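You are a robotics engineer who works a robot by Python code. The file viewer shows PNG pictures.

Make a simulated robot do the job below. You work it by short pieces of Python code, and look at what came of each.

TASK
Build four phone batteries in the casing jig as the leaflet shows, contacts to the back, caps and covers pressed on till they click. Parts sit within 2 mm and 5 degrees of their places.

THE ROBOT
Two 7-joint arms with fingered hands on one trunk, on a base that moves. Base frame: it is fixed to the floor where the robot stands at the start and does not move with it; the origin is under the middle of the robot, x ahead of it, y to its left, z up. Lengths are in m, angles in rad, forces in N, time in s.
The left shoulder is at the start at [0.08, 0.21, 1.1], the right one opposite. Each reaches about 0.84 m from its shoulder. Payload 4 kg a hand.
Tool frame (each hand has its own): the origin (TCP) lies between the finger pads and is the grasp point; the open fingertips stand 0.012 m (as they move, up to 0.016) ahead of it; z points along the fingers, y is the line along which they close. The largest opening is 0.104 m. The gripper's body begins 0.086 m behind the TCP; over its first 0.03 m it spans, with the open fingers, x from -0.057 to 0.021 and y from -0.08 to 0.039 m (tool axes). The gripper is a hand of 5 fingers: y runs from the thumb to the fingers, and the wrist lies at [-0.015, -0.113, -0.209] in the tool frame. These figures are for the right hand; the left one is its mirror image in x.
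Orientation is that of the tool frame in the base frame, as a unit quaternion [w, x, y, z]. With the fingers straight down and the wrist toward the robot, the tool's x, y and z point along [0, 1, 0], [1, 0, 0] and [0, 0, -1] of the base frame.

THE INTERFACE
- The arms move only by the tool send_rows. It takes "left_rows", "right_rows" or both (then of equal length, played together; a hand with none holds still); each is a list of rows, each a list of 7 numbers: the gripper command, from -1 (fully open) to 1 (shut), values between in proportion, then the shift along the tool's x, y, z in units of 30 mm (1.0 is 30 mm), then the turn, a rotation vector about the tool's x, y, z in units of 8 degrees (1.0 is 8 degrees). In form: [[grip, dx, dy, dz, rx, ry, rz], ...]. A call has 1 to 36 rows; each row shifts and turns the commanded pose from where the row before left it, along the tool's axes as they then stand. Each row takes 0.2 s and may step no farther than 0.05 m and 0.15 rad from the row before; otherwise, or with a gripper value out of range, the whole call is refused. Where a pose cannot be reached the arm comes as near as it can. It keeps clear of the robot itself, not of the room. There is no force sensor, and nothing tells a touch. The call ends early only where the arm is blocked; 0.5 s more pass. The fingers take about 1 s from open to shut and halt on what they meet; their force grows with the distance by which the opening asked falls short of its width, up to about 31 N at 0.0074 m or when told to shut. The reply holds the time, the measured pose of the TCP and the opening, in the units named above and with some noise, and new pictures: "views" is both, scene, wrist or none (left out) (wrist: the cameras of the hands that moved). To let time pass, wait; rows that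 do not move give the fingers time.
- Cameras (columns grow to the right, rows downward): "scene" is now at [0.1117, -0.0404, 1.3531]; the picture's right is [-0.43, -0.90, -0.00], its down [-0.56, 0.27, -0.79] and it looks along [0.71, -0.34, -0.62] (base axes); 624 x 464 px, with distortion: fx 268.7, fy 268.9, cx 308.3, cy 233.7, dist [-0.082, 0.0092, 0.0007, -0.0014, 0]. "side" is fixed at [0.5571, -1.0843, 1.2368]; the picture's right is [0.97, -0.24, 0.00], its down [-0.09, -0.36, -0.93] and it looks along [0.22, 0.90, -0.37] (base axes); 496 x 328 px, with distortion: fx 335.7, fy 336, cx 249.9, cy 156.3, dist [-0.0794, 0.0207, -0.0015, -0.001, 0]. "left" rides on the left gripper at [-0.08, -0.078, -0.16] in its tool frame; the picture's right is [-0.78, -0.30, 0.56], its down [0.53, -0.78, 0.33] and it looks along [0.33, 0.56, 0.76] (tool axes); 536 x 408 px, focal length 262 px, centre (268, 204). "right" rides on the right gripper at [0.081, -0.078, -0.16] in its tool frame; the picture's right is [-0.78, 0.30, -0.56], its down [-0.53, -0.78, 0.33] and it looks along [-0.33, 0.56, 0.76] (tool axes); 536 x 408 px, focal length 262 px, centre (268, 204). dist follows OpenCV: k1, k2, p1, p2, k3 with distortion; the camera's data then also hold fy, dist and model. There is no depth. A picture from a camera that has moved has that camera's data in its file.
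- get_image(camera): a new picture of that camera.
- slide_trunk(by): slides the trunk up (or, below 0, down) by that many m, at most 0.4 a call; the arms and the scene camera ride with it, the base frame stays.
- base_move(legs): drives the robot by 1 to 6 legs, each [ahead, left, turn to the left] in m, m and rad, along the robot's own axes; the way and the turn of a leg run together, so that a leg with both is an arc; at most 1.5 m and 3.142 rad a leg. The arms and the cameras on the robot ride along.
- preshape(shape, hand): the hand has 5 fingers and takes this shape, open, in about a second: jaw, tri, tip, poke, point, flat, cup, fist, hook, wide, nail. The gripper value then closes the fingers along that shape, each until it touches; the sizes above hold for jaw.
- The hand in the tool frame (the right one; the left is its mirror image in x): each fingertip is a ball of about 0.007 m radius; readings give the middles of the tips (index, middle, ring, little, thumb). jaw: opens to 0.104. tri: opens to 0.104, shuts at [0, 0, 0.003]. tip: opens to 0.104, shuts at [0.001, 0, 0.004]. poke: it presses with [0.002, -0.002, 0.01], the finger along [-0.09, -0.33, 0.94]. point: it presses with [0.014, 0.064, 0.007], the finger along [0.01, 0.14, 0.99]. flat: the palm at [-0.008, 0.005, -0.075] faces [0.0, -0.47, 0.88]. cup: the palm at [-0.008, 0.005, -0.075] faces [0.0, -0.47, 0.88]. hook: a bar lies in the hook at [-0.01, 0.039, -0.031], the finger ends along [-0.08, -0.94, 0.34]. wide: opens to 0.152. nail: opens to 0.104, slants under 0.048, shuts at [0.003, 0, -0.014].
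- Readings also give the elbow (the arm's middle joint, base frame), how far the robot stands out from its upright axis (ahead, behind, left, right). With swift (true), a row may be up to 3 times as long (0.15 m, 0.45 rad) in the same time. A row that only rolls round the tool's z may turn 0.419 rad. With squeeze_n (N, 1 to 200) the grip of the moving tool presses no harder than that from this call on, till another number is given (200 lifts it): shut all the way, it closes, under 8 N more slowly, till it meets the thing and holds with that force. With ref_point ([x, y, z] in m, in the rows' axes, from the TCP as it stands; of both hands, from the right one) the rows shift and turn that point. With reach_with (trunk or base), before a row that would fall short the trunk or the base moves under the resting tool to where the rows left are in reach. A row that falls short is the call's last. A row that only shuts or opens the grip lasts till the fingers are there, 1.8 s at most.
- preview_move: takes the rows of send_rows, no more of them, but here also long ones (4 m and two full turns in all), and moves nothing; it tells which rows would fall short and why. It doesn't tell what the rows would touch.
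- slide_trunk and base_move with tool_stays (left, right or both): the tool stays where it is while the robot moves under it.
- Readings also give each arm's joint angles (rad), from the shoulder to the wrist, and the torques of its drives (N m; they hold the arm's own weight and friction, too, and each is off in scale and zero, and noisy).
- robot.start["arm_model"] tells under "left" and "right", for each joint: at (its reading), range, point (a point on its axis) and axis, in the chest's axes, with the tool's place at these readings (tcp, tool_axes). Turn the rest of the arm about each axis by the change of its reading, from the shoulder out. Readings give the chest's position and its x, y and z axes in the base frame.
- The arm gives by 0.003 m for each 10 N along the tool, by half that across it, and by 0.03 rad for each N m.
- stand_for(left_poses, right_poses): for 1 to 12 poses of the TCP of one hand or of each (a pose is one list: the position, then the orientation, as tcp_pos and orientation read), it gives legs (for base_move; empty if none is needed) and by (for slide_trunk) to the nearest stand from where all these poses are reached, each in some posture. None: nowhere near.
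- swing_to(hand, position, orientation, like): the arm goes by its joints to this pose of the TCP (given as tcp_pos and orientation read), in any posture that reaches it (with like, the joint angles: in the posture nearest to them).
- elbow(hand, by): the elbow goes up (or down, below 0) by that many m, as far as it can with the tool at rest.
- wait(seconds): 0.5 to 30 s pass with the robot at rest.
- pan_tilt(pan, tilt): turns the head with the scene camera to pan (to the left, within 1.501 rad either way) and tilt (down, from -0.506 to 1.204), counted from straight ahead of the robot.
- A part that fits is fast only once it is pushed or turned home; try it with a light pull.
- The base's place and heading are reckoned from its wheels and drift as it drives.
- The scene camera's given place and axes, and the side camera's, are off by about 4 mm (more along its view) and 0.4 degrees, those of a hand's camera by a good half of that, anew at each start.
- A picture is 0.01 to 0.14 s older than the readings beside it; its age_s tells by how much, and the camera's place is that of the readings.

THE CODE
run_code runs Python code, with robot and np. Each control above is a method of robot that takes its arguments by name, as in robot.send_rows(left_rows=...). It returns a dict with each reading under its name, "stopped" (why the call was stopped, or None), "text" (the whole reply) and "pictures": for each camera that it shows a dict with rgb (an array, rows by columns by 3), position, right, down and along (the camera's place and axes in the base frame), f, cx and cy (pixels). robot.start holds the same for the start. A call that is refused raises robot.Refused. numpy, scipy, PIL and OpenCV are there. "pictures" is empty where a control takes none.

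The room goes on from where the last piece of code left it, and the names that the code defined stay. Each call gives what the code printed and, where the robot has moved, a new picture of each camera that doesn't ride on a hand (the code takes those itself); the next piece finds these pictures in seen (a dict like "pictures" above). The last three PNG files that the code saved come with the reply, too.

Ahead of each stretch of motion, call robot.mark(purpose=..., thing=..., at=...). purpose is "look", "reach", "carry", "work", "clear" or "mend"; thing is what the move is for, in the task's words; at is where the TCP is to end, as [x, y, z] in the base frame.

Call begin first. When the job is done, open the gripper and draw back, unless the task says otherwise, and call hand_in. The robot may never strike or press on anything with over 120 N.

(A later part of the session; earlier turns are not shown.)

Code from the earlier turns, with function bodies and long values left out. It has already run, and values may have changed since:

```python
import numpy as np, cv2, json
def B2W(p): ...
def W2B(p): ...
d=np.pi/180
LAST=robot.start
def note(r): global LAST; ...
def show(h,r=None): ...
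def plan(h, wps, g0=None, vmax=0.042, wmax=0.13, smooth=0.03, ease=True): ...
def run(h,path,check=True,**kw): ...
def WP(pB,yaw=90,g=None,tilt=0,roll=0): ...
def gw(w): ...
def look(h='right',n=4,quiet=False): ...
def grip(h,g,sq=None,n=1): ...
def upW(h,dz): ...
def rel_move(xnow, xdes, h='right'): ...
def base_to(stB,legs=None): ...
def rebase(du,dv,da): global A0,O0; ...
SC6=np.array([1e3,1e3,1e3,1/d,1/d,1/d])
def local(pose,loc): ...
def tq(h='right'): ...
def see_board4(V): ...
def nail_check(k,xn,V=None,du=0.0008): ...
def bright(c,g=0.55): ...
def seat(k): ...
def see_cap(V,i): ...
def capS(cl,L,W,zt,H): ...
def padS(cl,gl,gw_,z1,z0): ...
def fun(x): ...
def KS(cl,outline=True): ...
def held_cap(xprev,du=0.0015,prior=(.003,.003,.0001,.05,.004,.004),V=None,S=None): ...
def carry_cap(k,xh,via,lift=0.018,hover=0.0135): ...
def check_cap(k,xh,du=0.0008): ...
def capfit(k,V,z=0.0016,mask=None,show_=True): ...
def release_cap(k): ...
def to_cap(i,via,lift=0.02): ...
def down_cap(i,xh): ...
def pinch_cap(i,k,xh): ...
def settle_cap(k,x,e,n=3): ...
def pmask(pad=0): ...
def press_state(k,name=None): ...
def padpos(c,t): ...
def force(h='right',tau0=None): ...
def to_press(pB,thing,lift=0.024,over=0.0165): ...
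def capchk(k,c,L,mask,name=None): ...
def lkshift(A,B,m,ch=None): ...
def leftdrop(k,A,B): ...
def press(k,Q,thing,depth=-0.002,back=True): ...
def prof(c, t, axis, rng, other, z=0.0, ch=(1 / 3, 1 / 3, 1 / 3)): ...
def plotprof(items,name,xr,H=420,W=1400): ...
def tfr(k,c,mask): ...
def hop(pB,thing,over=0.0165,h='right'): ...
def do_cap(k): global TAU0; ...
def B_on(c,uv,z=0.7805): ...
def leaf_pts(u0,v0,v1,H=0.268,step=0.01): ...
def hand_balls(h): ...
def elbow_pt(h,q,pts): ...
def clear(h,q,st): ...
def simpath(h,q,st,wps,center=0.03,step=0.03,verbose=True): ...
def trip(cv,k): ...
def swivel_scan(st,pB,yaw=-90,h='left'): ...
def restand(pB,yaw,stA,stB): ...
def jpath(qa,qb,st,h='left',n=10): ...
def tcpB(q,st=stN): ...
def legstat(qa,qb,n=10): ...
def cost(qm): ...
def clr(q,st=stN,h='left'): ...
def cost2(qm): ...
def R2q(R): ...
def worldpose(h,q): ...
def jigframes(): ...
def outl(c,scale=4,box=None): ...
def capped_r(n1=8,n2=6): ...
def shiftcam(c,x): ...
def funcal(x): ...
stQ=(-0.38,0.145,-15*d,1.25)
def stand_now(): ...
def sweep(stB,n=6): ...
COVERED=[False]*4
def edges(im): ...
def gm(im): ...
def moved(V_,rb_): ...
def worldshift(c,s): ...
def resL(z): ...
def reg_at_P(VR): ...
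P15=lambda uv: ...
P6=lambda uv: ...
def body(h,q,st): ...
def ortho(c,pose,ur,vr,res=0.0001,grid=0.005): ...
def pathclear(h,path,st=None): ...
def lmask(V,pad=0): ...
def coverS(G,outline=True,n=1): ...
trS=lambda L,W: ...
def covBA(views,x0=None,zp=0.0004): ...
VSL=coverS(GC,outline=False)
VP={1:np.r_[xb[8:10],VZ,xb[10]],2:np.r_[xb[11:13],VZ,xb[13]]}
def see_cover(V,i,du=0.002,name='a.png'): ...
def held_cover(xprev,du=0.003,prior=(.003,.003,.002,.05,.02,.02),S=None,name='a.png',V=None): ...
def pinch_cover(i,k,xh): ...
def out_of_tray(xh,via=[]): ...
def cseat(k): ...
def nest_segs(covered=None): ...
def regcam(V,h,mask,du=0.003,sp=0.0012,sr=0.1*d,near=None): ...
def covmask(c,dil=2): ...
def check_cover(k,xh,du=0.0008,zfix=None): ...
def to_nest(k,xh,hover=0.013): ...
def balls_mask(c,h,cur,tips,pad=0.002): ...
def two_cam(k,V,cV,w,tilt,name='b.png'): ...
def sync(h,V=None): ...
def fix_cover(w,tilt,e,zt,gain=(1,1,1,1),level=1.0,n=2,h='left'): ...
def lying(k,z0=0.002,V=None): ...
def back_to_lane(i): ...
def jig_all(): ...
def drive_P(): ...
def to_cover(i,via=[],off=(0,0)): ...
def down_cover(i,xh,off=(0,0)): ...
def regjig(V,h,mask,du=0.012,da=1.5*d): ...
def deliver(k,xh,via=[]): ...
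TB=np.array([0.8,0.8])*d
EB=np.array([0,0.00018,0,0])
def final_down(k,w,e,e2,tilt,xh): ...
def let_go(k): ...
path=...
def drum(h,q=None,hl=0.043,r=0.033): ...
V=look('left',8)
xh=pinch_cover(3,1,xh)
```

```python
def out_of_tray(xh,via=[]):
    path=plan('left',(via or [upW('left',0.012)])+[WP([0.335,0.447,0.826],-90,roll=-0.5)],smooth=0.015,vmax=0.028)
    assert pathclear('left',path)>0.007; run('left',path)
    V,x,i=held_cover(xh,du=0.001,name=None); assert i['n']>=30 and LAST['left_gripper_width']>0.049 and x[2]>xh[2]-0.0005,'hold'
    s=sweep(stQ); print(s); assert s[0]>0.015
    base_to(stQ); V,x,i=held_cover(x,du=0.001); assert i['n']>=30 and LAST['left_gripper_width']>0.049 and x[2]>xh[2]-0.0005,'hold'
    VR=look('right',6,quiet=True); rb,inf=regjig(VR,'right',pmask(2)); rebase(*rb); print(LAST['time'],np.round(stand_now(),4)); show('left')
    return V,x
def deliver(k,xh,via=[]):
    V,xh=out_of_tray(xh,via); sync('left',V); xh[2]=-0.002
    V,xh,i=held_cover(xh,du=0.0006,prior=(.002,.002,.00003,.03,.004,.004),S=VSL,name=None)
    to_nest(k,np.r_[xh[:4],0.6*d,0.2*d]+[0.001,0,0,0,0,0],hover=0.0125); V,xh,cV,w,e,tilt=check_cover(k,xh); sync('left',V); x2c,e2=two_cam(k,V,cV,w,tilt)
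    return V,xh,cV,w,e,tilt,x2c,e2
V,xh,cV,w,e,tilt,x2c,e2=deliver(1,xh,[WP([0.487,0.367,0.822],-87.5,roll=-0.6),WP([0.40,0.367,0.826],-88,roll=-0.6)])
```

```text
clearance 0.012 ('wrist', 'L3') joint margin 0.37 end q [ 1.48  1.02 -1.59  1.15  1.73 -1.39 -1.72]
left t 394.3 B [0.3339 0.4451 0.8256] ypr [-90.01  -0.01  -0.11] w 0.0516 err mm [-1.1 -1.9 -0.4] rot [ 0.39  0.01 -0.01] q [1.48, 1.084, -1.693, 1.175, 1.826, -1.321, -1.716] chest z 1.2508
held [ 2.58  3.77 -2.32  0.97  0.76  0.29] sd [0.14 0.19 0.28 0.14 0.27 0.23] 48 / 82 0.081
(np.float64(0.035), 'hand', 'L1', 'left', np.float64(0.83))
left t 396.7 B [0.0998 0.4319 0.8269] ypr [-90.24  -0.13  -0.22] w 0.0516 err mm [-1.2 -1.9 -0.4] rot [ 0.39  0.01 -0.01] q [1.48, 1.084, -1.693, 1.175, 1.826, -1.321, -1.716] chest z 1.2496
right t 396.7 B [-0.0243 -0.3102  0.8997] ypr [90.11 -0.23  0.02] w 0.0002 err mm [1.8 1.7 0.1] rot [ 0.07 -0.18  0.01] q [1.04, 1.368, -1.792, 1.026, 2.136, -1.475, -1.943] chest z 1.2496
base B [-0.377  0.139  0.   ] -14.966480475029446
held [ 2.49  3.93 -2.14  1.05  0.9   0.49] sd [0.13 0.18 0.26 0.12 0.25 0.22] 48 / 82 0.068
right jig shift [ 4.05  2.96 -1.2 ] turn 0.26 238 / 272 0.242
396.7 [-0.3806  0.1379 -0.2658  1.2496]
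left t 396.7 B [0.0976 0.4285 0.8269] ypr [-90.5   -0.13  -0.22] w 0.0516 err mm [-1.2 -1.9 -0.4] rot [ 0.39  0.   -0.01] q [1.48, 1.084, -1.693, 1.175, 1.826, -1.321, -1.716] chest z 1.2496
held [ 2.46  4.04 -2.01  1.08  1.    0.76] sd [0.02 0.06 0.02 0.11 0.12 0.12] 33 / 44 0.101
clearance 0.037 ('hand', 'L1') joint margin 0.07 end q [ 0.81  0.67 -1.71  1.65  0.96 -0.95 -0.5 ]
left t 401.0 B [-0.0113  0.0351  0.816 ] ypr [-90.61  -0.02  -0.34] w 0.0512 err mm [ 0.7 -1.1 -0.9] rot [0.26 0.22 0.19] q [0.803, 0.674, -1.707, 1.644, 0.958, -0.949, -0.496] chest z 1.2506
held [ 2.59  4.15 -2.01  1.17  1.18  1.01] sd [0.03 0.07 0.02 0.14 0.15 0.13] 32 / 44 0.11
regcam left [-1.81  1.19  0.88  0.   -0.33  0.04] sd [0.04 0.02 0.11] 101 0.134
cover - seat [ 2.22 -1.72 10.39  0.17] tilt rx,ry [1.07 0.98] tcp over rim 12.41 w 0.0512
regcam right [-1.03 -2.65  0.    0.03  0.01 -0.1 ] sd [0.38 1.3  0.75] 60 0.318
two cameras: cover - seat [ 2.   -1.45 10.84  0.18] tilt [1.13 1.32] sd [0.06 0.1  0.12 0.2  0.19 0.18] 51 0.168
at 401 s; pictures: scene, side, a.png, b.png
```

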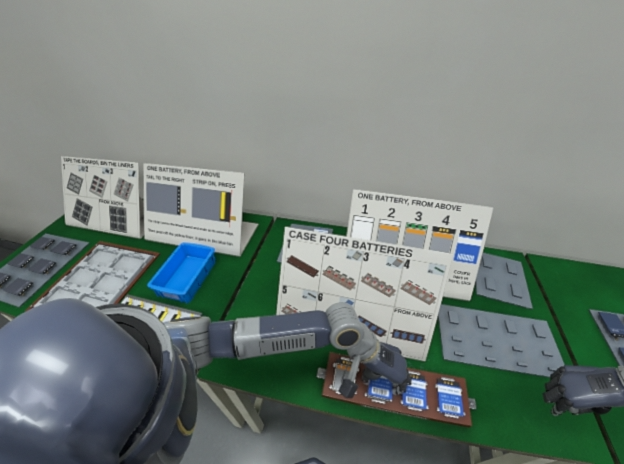

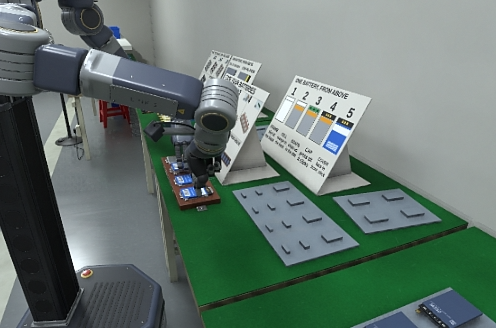

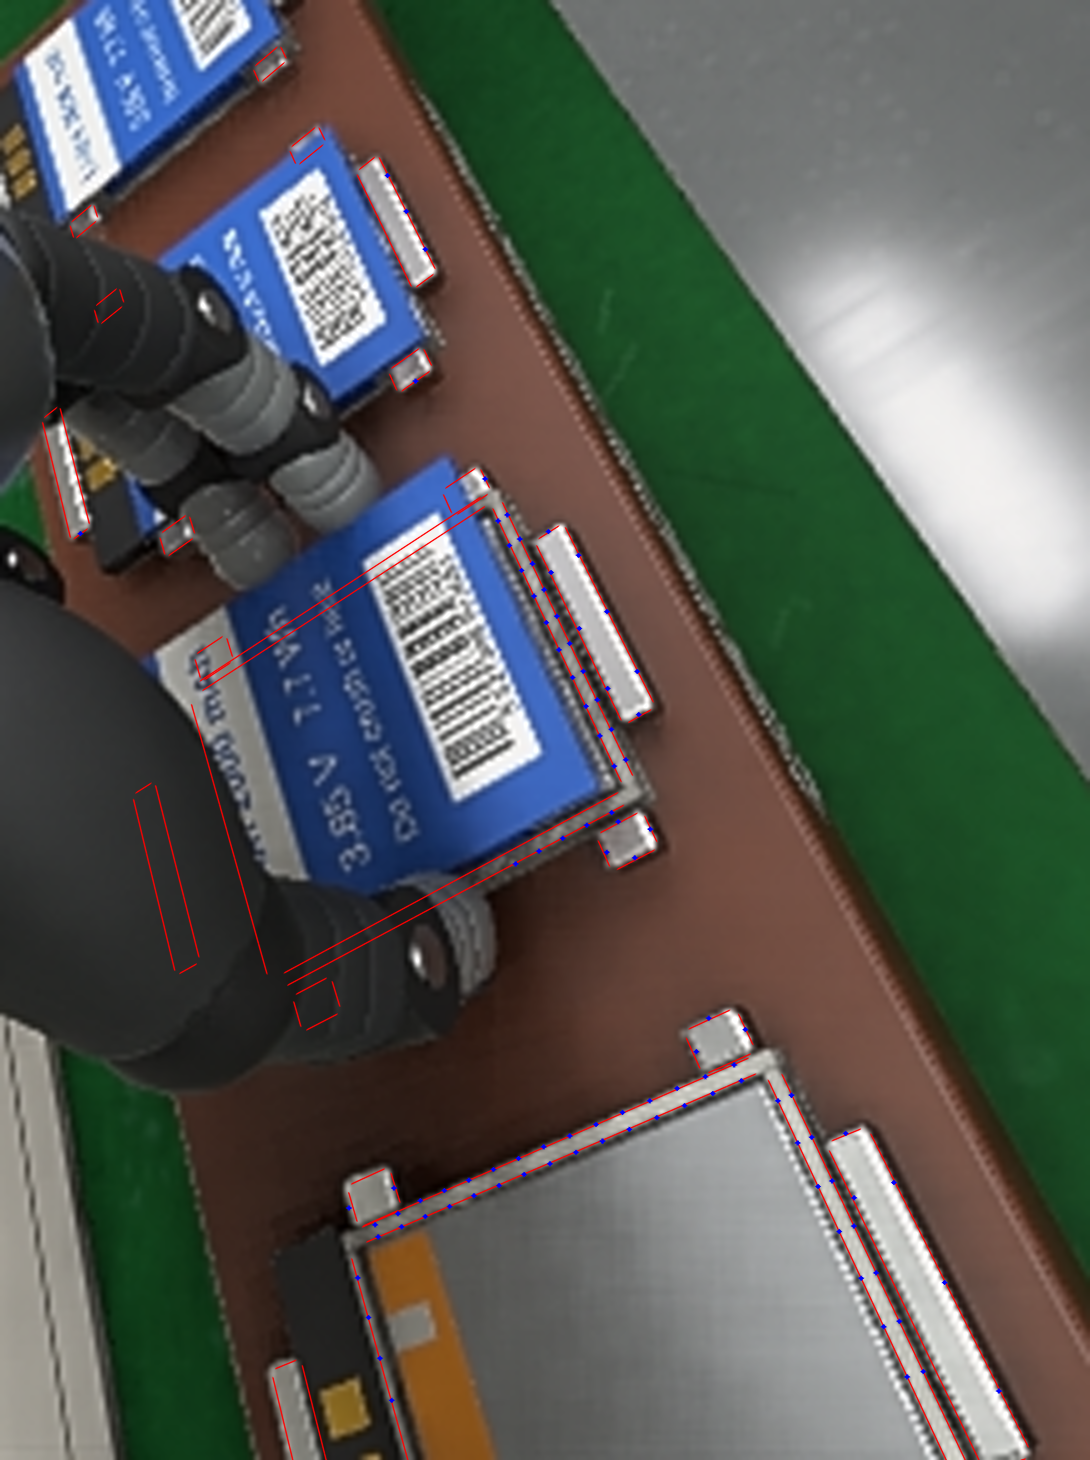

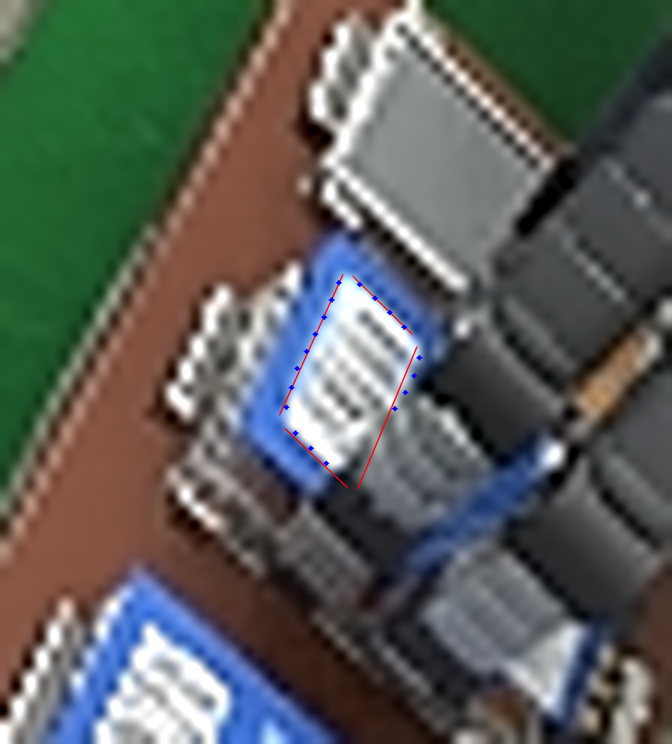

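```python
em=(e+2*e2)/3-EB; fix_cover(w,(tilt+2*x2c[4:])/3-TB,em,0.0056,gain=(0.9,0.75,1,0.9),level=0.6,n=3)
V,xh,cV,w,e,tilt=check_cover(1,xh); x2c,e2=two_cam(1,V,cV,w,tilt)
assert abs((e+2*e2)[1]/3-EB[1])<0.0009 and abs(e[0])<0.0013 and abs(e[3])<0.6*d
V,xh,cV,w,e,tilt,x2c,e2,em=final_down(1,w,e,e2,tilt,xh)
if abs(em[1])<0.00036 and -0.0008<em[0]<0.00035: let_go(1)
```

```text
left t 401.9 B [-0.0106  0.0356  0.8119] ypr [-90.72   0.64  -0.73] w 0.0512 err mm [ 2.9 -1.3  1.3] rot [-0.1  -0.41  0.14] q [0.827, 0.66, -1.73, 1.644, 0.944, -0.93, -0.51] chest z 1.2506
held [ 2.59  4.17 -2.02  1.22  1.27  1.07] sd [0.02 0.06 0.02 0.14 0.14 0.13] 32 / 44 0.108
regcam left [-0.91 -0.21  2.27  0.03 -0.12  0.23] sd [0.08 0.03 0.17] 77 0.182
cover - seat [ 1.52 -0.33  5.11  0.19] tilt rx,ry [0.67 0.24] tcp over rim 7.13 w 0.0512
regcam right [-0.95 -3.11  0.08 -0.05  0.01 -0.5 ] sd [0.27 0.98 0.55] 55 0.254
two cameras: cover - seat [1.19 0.08 5.76 0.29] tilt [0.88 0.66] sd [0.08 0.11 0.13 0.22 0.23 0.21] 49 0.182
Traceback (most recent call last):
  File "code223", line 3, in <module>
    assert abs((e+2*e2)[1]/3-EB[1])<0.0009 and abs(e[0])<0.0013 and abs(e[3])<0.6*d
           ^^^^^^^^^^^^^^^^^^^^^^^^^^^^^^^^^^^^^^^^^^^^^^^^^^^^^^^^^^^^^^^^^^^^^^^^
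AssertionError
at 402 s; pictures: scene, side, a.png, b.png
```

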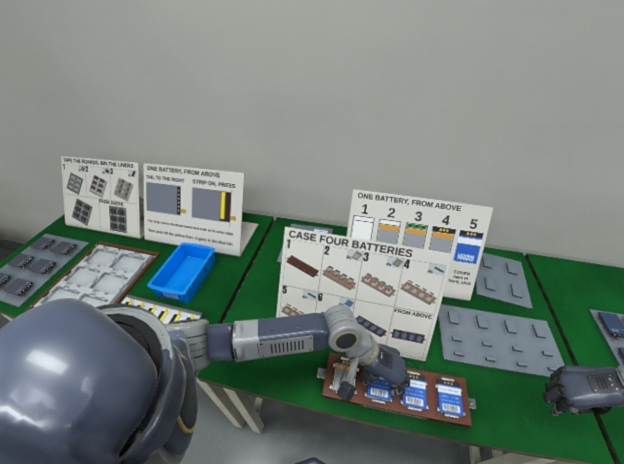

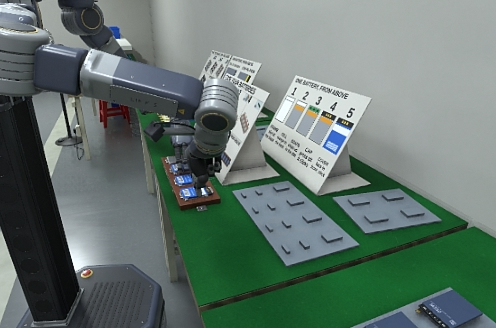

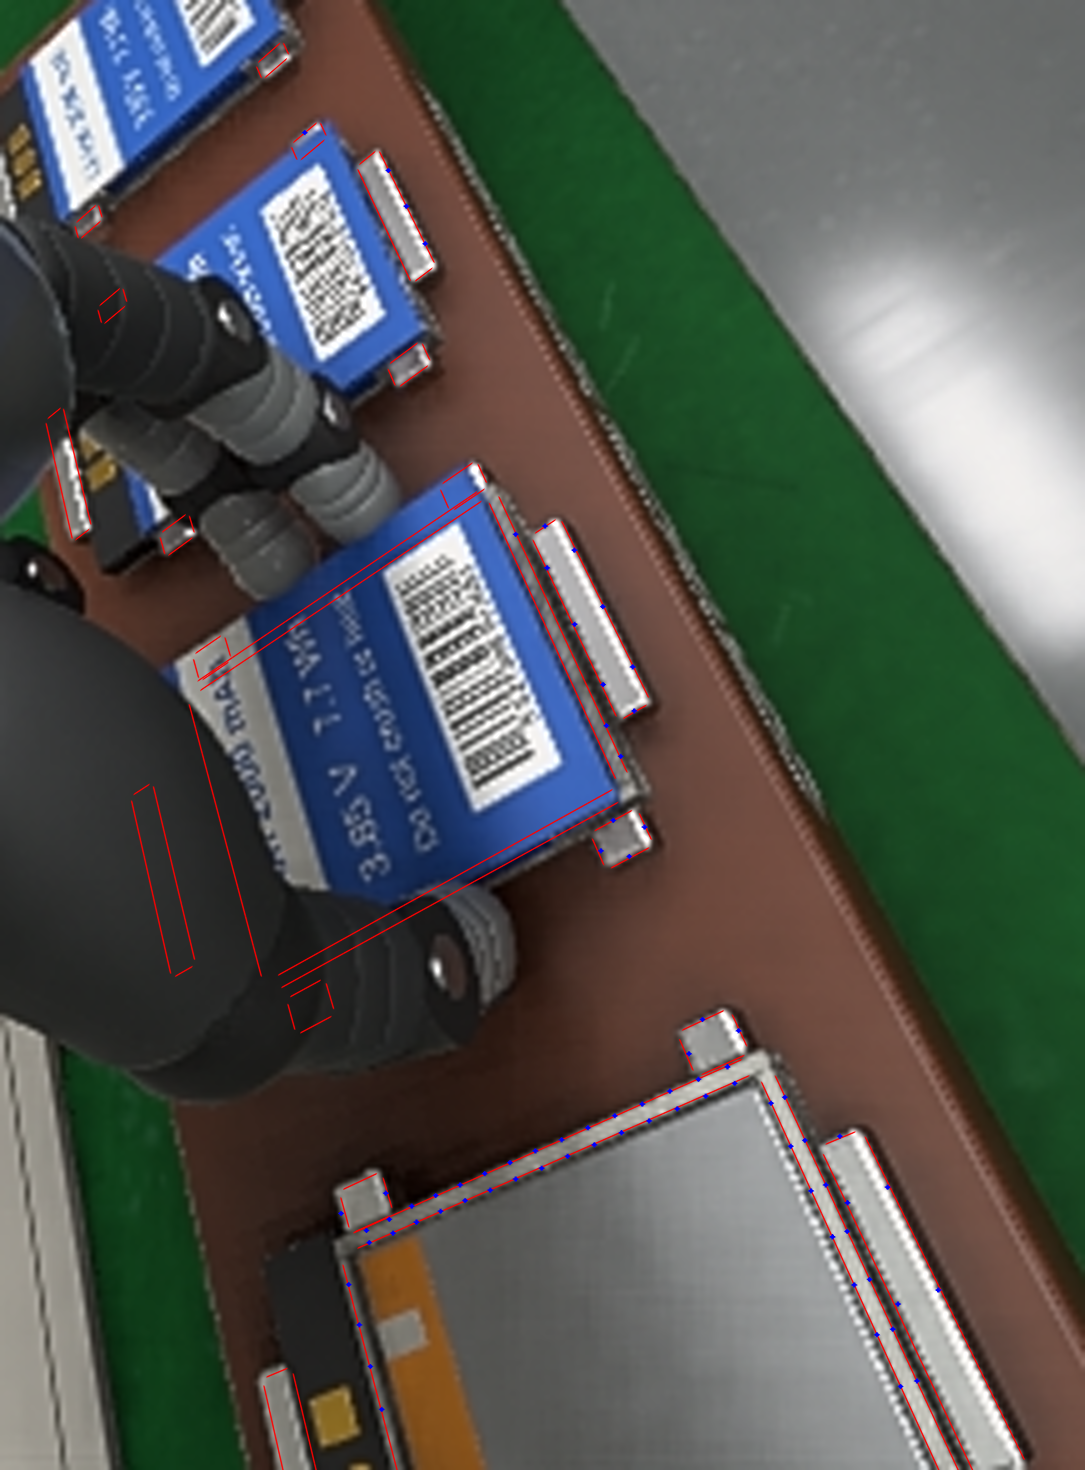

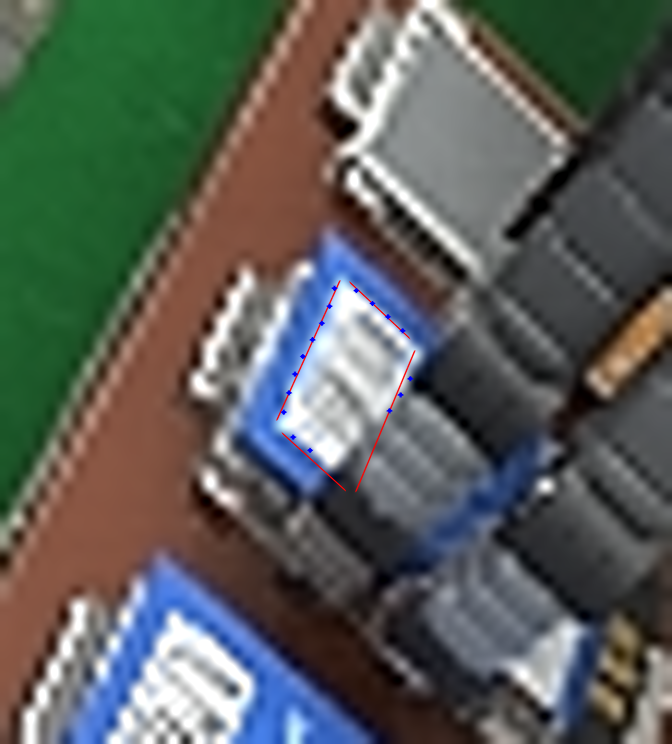

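```python
def final_down(k,w,e,e2,tilt,xh,gu=0.8,zt=0.0038):
    em=(e+2*e2)/3-EB; fix_cover(w,tilt,em,zt,gain=(gu,0.7,1,0),level=0,n=2); tq('left')
    V,xh,cV,w,e,tilt=check_cover(k,xh); x2c,e2=two_cam(k,V,cV,w,tilt); em=(e+2*e2)/3-EB; print('mean',(em*SC6[:4]).round(2)); return V,xh,cV,w,e,tilt,x2c,e2,em
V,xh,cV,w,e,tilt,x2c,e2,em=final_down(1,w,e,e2,tilt,xh,gu=0.85)
if abs(em[1])<0.00036 and -0.0008<em[0]<0.00035: let_go(1)
```

```text
left t 402.6 B [-0.0137  0.0361  0.8095] ypr [-90.73   0.53  -0.72] w 0.0512 err mm [ 1.  -1.   0.6] rot [-0.09 -0.3   0.14] q [0.831, 0.656, -1.735, 1.642, 0.942, -0.927, -0.513] chest z 1.2506
torques [-1.25, 6.47, 1.96, 6.03, 0.4, 0.68, -0.3] tips [[-8.7, 31.0, 4.5], [0.4, -37.3, 2.7]]
held [ 2.67  4.18 -2.02  1.22  1.32  1.24] sd [0.03 0.07 0.02 0.14 0.15 0.13] 32 / 44 0.112
regcam left [-2.63  0.54  1.39  0.   -0.07  0.09] sd [0.07 0.03 0.16] 75 0.173
cover - seat [0.37 0.15 3.47 0.18] tilt rx,ry [0.73 0.64] tcp over rim 5.51 w 0.0512
regcam right [-0.83 -2.75 -0.09 -0.05  0.01 -0.3 ] sd [0.4  1.35 0.76] 54 0.33
two cameras: cover - seat [0.14 0.41 3.9  0.24] tilt [0.84 0.88] sd [0.06 0.09 0.1  0.19 0.17 0.17] 49 0.16
mean [0.22 0.14 3.76 0.22]
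left t 403.9 B [-0.0136  0.0361  0.8096] ypr [-90.73   0.54  -0.61] w 0.0668 err mm [ 1.1 -1.   0.7] rot [ 0.02 -0.31  0.14] q [0.831, 0.656, -1.735, 1.642, 0.942, -0.927, -0.513] chest z 1.2506
regcam left [-2.63  0.52  1.5   0.02 -0.1   0.05] sd [0.06 0.03 0.13] 71 0.154
lying [ -9.13  40.25 804.39   0.23   0.82   0.5 ] sd [0.03 0.08 0.03 0.17 0.22 0.17] 33 / 44 0.129
at nominal height: cover - seat [ 0.33 -0.    1.99 -0.05] tilt [0.82 0.5 ]
regcam right [-0.78 -2.49 -0.08 -0.05 -0.04 -0.15] sd [0.44 1.5  0.84] 50 0.361
two cameras: cover - seat [ 0.17  0.2   2.3  -0.02] tilt [0.89 0.77] sd [0.06 0.1  0.11 0.19 0.19 0.18] 52 0.174
at 404 s; pictures: scene, side, a.png, b.png
```

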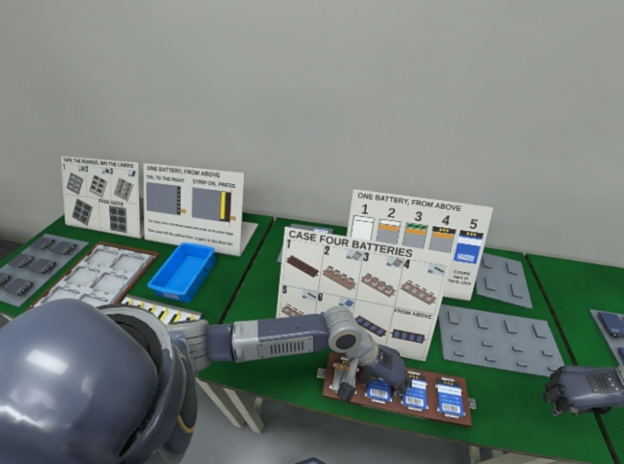

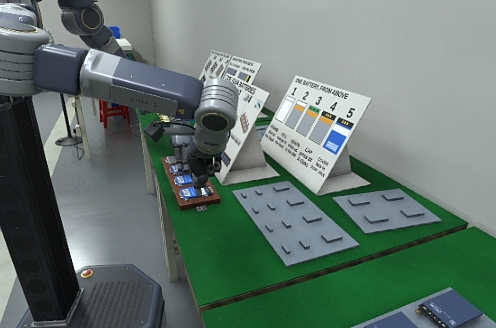

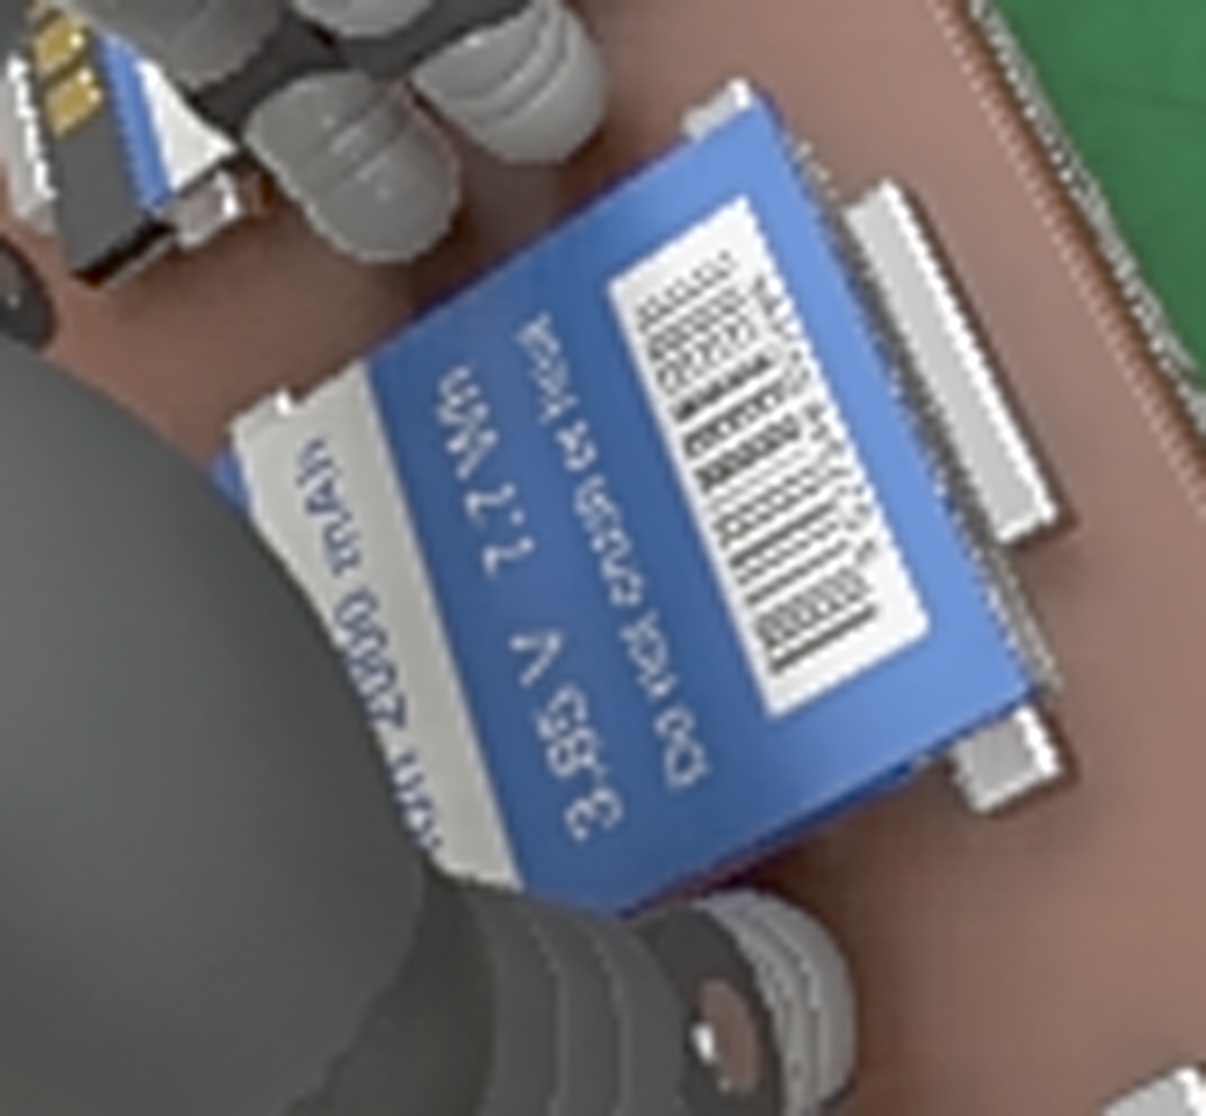

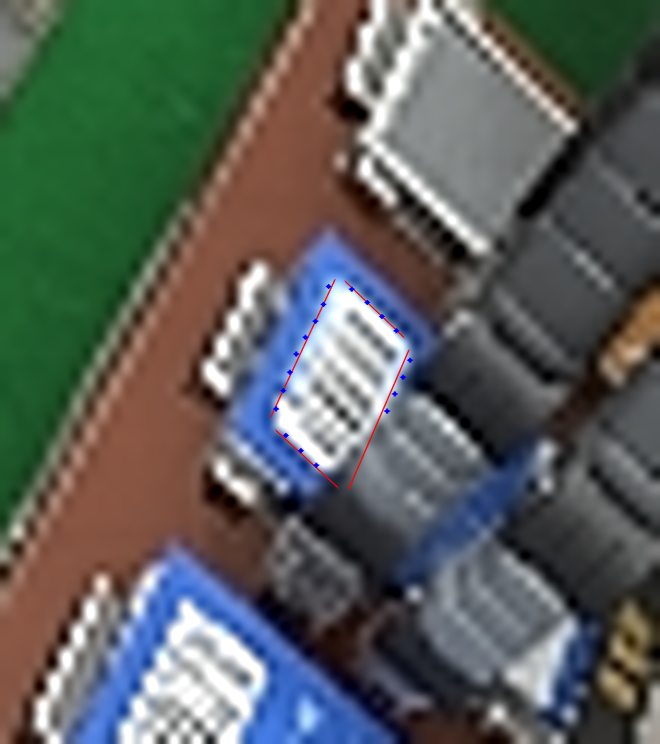

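```python
COVERED[1]=True; back_to_lane(4); drive_P()
t=local(VP[4],[-0.002,0,0]); yw=-90+t[3]/d+0.3
path=plan('left',[WP([0.41,0.345,0.836],yw,roll=-0.6),WP([t[0]-0.008,t[1]+0.005,0.831],yw,roll=-0.6),WP([t[0],t[1],t[2]+0.018],yw,roll=-0.6)],smooth=0.02,vmax=0.038)
assert pathclear('left',path+[(path[-1][0]-[0,0,0.017],path[-1][1],path[-1][2])])>0.02
run('left',path); V=look('left',8); sync('left',V); xh=see_cover(V,4,du=0.004)[0]; print(W2B(LAST['left_elbow']),clear('left',np.array(LAST['left_joint angles']),stand_now()))
```

```text
clearance 0.048 ('hand', 'L1') joint margin 0.08 end q [ 1.52  1.13 -1.71  1.18  1.88 -1.33 -1.72]
left t 407.5 B [0.0968 0.4483 0.8393] ypr [-89.46  -0.16  -0.56] w 0.0664 err mm [ 1.8  2.3 -0.7] rot [-0.06  0.16 -0.46] q [1.506, 1.121, -1.684, 1.157, 1.864, -1.354, -1.735] chest z 1.2509
(np.float64(0.047), 'hand', 'L1', 'left', np.float64(0.17))
left t 410.0 B [0.3354 0.456  0.8403] ypr [-89.12  -0.15  -0.45] w 0.0664 err mm [ 1.7  2.3 -0.7] rot [-0.07  0.16 -0.46] q [1.506, 1.121, -1.684, 1.162, 1.864, -1.353, -1.733] chest z 1.251
right t 410.0 B [ 0.2122 -0.306   0.8994] ypr [90.31 -0.11  0.01] w 0.0002 err mm [ 1.   2.8 -0.5] rot [ 0.07 -0.17  0.01] q [1.04, 1.368, -1.792, 1.03, 2.136, -1.475, -1.943] chest z 1.251
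base B [-0.142  0.143  0.   ] -14.999693153914802
bench shift [-1.21 -4.01  0.1 ] turn -0.0 72 0.166
410.0 [-0.1413  0.1466 -0.2617  1.251 ]
left t 410.0 B [0.3366 0.46   0.8403] ypr [-89.12  -0.15  -0.45] w 0.0664 err mm [0. 0. 0.] rot [0. 0. 0.] q [1.506, 1.121, -1.684, 1.162, 1.864, -1.353, -1.733] chest z 1.251
clearance 0.045 ('wrist', 'L3') joint margin 0.36 end q [ 0.63  1.09 -1.39  0.4   1.91 -1.22 -1.74]
left t 412.1 B [0.5002 0.296  0.8129] ypr [-87.85  -0.2   -0.9 ] w 0.0664 err mm [-0.3  0.3 -0.4] rot [-0.31  0.18 -0.31] q [0.679, 1.124, -1.466, 0.476, 1.972, -1.223, -1.695] chest z 1.2517
cam tcp [0.4993 0.2962 0.8135] [-87.88  -0.28  -0.9 ] minus read [-0.88  0.19  0.55] minus cmd [-1.14  0.53  0.11] tips [[-0.0088, 0.0385, 0.0047], [0.0075, 0.0398, 0.0039]] [0.0, -0.0407, 0.0028]
in hand [  2.23  -0.08 -18.09   0.03   0.89  -0.27] sd [0.04 0.05 0.1  0.05 0.05 0.05] 66 / 82 0.044
   by reading [  2.76  -0.18 -17.83   0.03   0.9   -0.25]
[0.22635552 0.4569081  1.1172    ] (np.float64(0.066), 'elbow', 'L1')
at 412 s; pictures: scene, side, a.png
```

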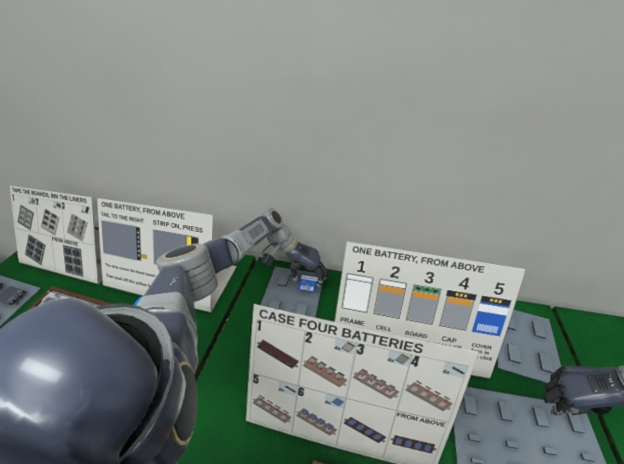

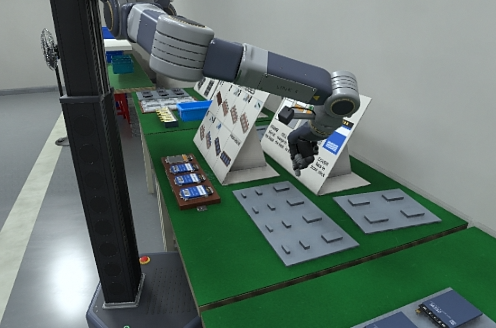

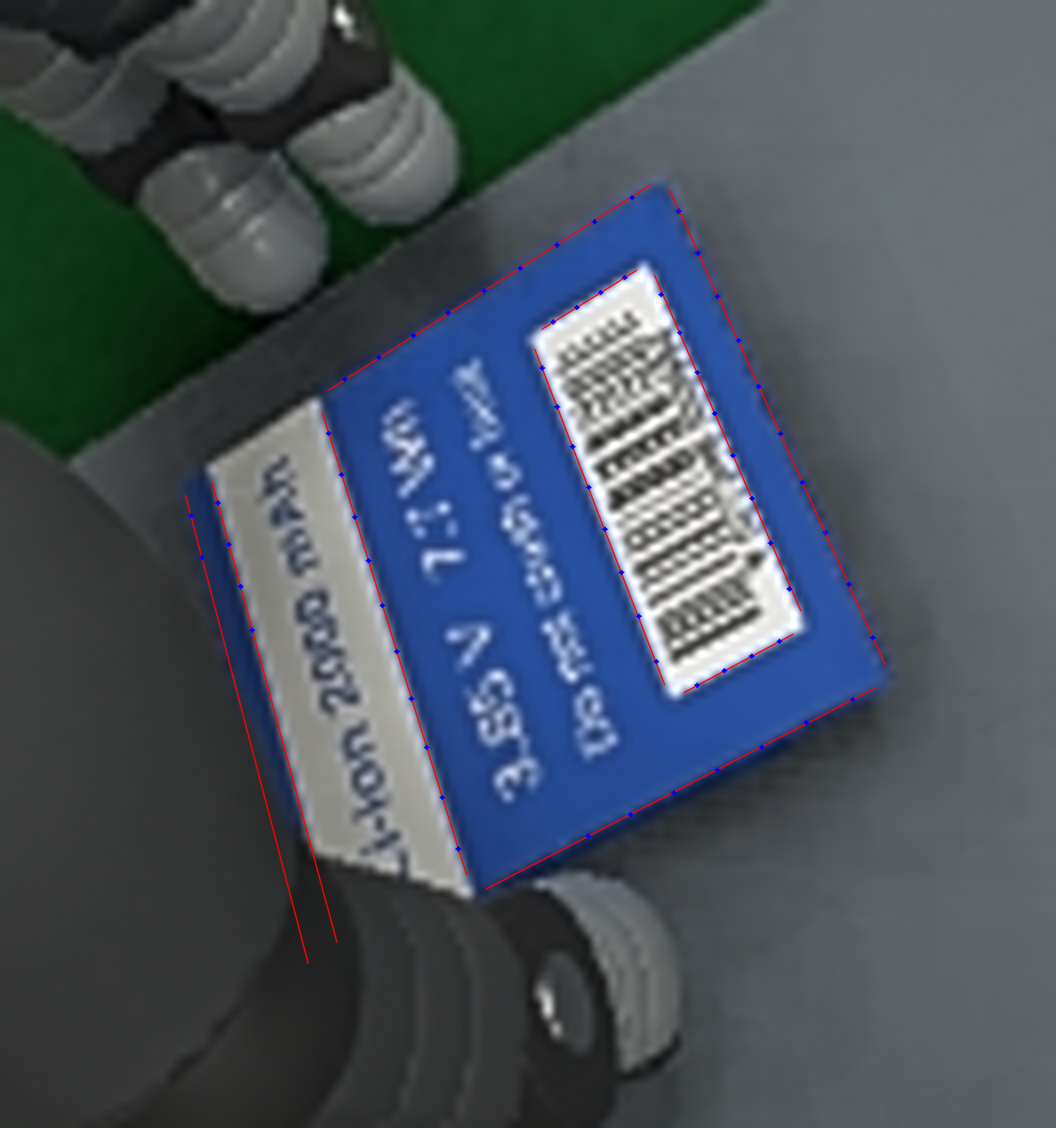

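```python
xh=down_cover(4,xh,off=(-0.002,0.0))
if -0.0029<xh[2]<-0.0012: xh=pinch_cover(4,0,xh)
```

```text
left t 413.3 B [0.501  0.2945 0.798 ] ypr [-86.81   0.22  -0.14] w 0.0665 err mm [ 1.  -0.3  0.8] rot [ 0.49 -0.17  0.42] q [0.651, 1.101, -1.454, 0.431, 1.963, -1.196, -1.714] chest z 1.2517
torques [-0.64, 14.94, 1.04, 3.22, 0.73, -0.12, -0.32] tips [[-8.8, 38.5, 4.7], [0.0, -40.7, 2.8]]
cam tcp [0.5006 0.2951 0.7982] [-86.86   0.04  -0.28] minus read [-0.34  0.65  0.23] minus cmd [0.69 0.39 1.04] tips [[-0.0088, 0.0385, 0.0047], [0.0075, 0.0398, 0.0039]] [0.0, -0.0407, 0.0028]
in hand [ 0.73  0.78 -2.8  -1.05  0.22  0.05] sd [0.05 0.05 0.1  0.05 0.05 0.06] 60 / 82 0.059
   by reading [ 1.67  0.85 -2.78 -1.    0.22  0.11]
left t 413.8 B [0.5011 0.2944 0.798 ] ypr [-86.81   0.21  -0.25] w 0.0655 err mm [ 1.1 -0.4  0.8] rot [ 0.37 -0.17  0.42] q [0.651, 1.101, -1.454, 0.428, 1.963, -1.196, -1.716] chest z 1.2517
torques [-0.59, 15.02, 0.5, 2.69, 0.46, -0.09, -0.28] tips [[-8.8, 38.5, 4.7], [-0.3, -39.4, 3.2]]
held [ 0.72  0.75 -2.88 -1.01  0.17 -0.13] sd [0.07 0.08 0.15 0.06 0.12 0.12] 60 / 82 0.06
left t 414.9 B [0.4989 0.2928 0.8091] ypr [-86.81   0.22  -0.14] w 0.0533 err mm [-1.  -2.  -0.1] rot [ 0.49 -0.17  0.42] q [0.684, 1.112, -1.461, 0.499, 1.944, -1.196, -1.667] chest z 1.2517
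torques [-0.98, 16.05, 1.43, 2.89, 0.86, -0.17, -0.26] tips [[-8.8, 35.0, 4.6], [-0.5, -33.8, 3.4]]
held [  2.11   1.64 -13.95  -1.11  -0.08  -0.11] sd [0.1  0.13 0.23 0.08 0.19 0.16] 55 / 82 0.077
Traceback (most recent call last):
  File "code226", line 2, in <module>
    if -0.0029<xh[2]<-0.0012: xh=pinch_cover(4,0,xh)
                                 ~~~~~~~~~~~^^^^^^^^
  File "code203", line 12, in pinch_cover
    assert inf['n']>=30 and LAST['left_gripper_width']>0.049 and x2[2]>-0.0036,'hold'
           ^^^^^^^^^^^^^^^^^^^^^^^^^^^^^^^^^^^^^^^^^^^^^^^^^^^^^^^^^^^^^^^^^^^
AssertionError: hold
at 415 s; pictures: scene, side, a.png
```

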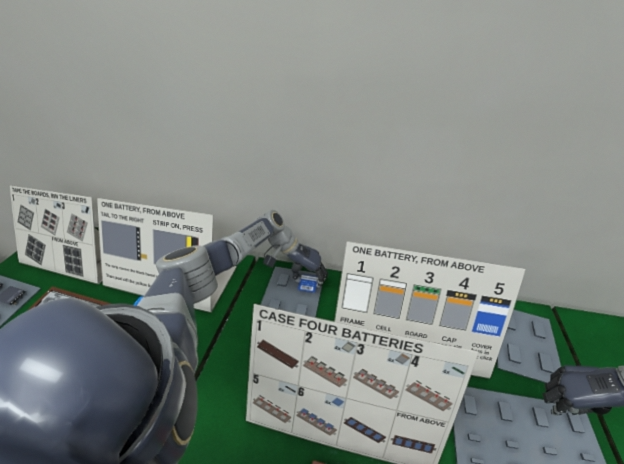

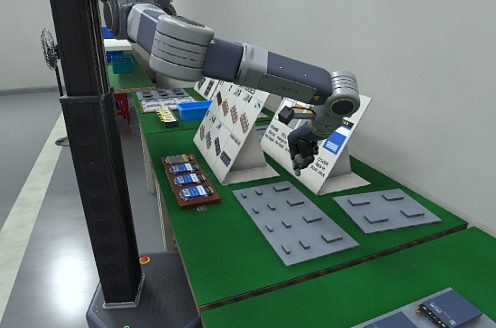

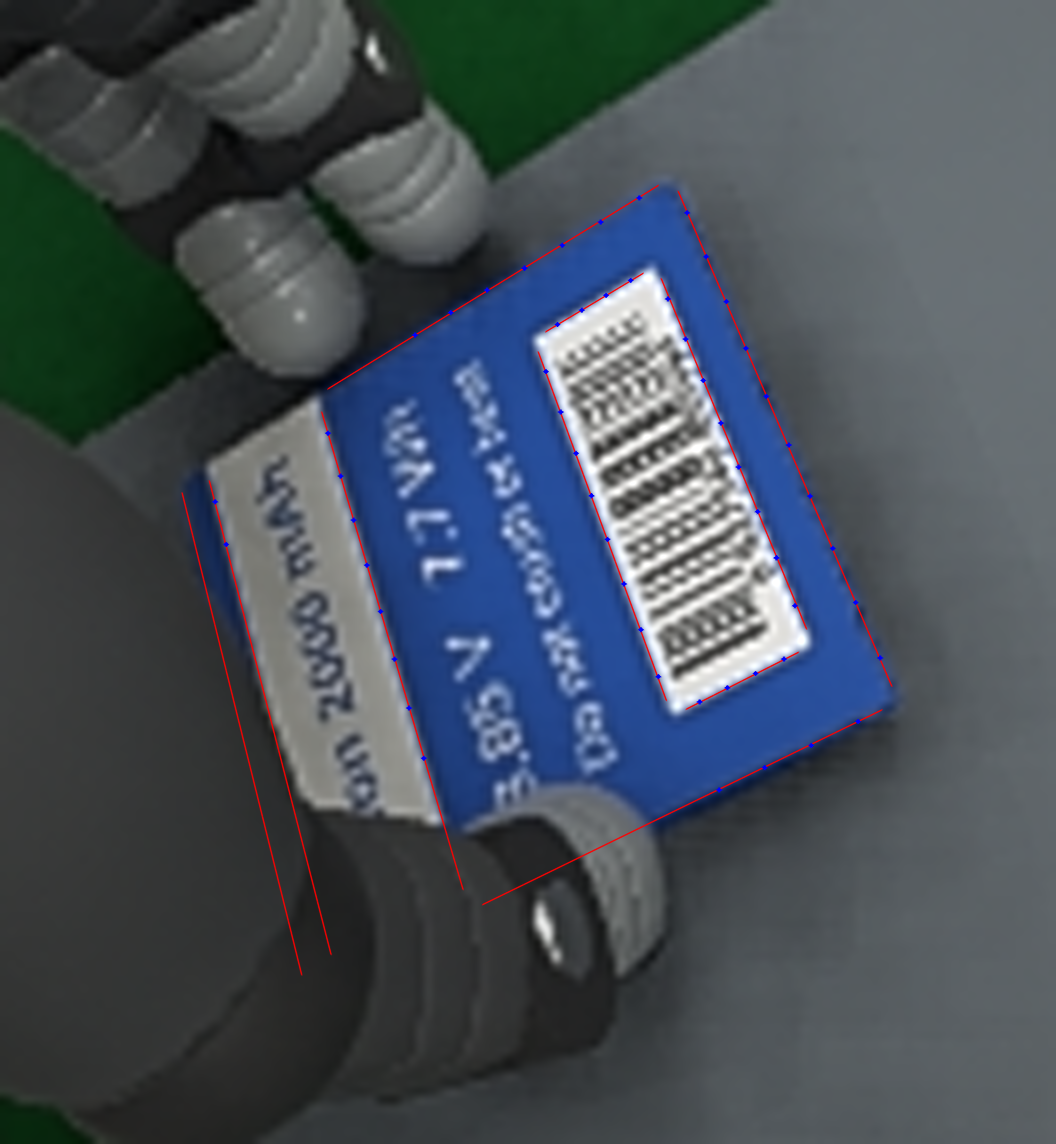

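```python
robot.mark(purpose='mend',thing='cover 4, grip again',at=B2W(VP[4][:3]+[0,0,0.003]).tolist())
grip('left',gw(0.063)); V=look('left',8); sync('left',V); xh=see_cover(V,4,du=0.004,name=None)[0]
assert LAST['left_gripper_width']>0.0605
des=np.array([0.002,0.001,-0.0024,-0.8*d,0.5*d,0]); pW,R=rel_move(xh,des,'left'); run('left',plan('left',[(pW,R)],vmax=0.006)); tq('left')
V=look('left',8); xh=see_cover(V,4)[0]
assert xh[2]>-0.0031 and abs(xh[1]-0.0008)<0.0025
grip('left',gw(0.047),2,n=1); tq('left')
if LAST['left_gripper_width']>0.0545: note(robot.wait(seconds=0.8)); show('left'); tq('left')
V,x1,inf=held_cover(xh)
```

```text
left t 416.6 B [0.4992 0.2923 0.8104] ypr [-86.7    0.22  -0.14] w 0.0636 err mm [-0.8 -2.4  1.2] rot [ 0.48 -0.17  0.54] q [0.688, 1.112, -1.463, 0.506, 1.943, -1.194, -1.662] chest z 1.2517
cam tcp [0.498  0.2929 0.8087] [-86.84   0.08  -0.21] minus read [-1.15  0.6  -1.7 ] minus cmd [-1.95 -1.83 -0.49] tips [[-0.0089, 0.0387, 0.0049], [0.0081, 0.0379, 0.0044]] [-0.0003, -0.039, 0.0035]
in hand [  2.67   2.43 -14.04  -1.06   0.2    0.1 ] sd [0.05 0.05 0.1  0.06 0.05 0.05] 60 / 82 0.055
   by reading [  4.     2.95 -14.21  -1.06   0.18   0.13]
left t 417.6 B [0.5008 0.293  0.7978] ypr [-87.39   0.29  -0.6 ] w 0.0636 err mm [ 1.6 -1.1 -0.1] rot [-0.11 -0.26 -0.35] q [0.651, 1.098, -1.438, 0.429, 1.955, -1.204, -1.724] chest z 1.2517
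torques [-1.17, 15.34, 1.21, 3.18, 0.8, -0.25, -0.27] tips [[-8.9, 38.7, 4.9], [-0.3, -39.0, 3.5]]
cam tcp [0.4994 0.294  0.7976] [-87.38   0.17  -0.75] minus read [-1.37  1.02 -0.23] minus cmd [ 0.2  -0.05 -0.34] tips [[-0.0089, 0.0387, 0.0049], [0.0081, 0.0379, 0.0044]] [-0.0003, -0.039, 0.0035]
in hand [ 1.58  1.43 -2.9  -0.48  0.71  0.18] sd [0.05 0.05 0.1  0.06 0.05 0.05] 55 / 82 0.061
   by reading [ 2.45  2.15 -2.33 -0.45  0.69  0.22]
left t 418.7 B [0.5008 0.2933 0.7979] ypr [-87.39   0.29  -0.6 ] w 0.0528 err mm [ 1.6 -0.8 -0. ] rot [-0.11 -0.26 -0.35] q [0.653, 1.098, -1.44, 0.431, 1.953, -1.204, -1.723] chest z 1.2517
torques [-1.15, 15.4, 1.06, 3.42, 0.84, -0.16, -0.26] tips [[-9.3, 31.4, 4.1], [-0.1, -35.6, 3.5]]
held [ 1.65  2.83 -3.27  0.02  0.55  0.  ] sd [0.13 0.18 0.27 0.12 0.27 0.22] 48 / 82 0.069
at 419 s; pictures: scene, side, a.png
```

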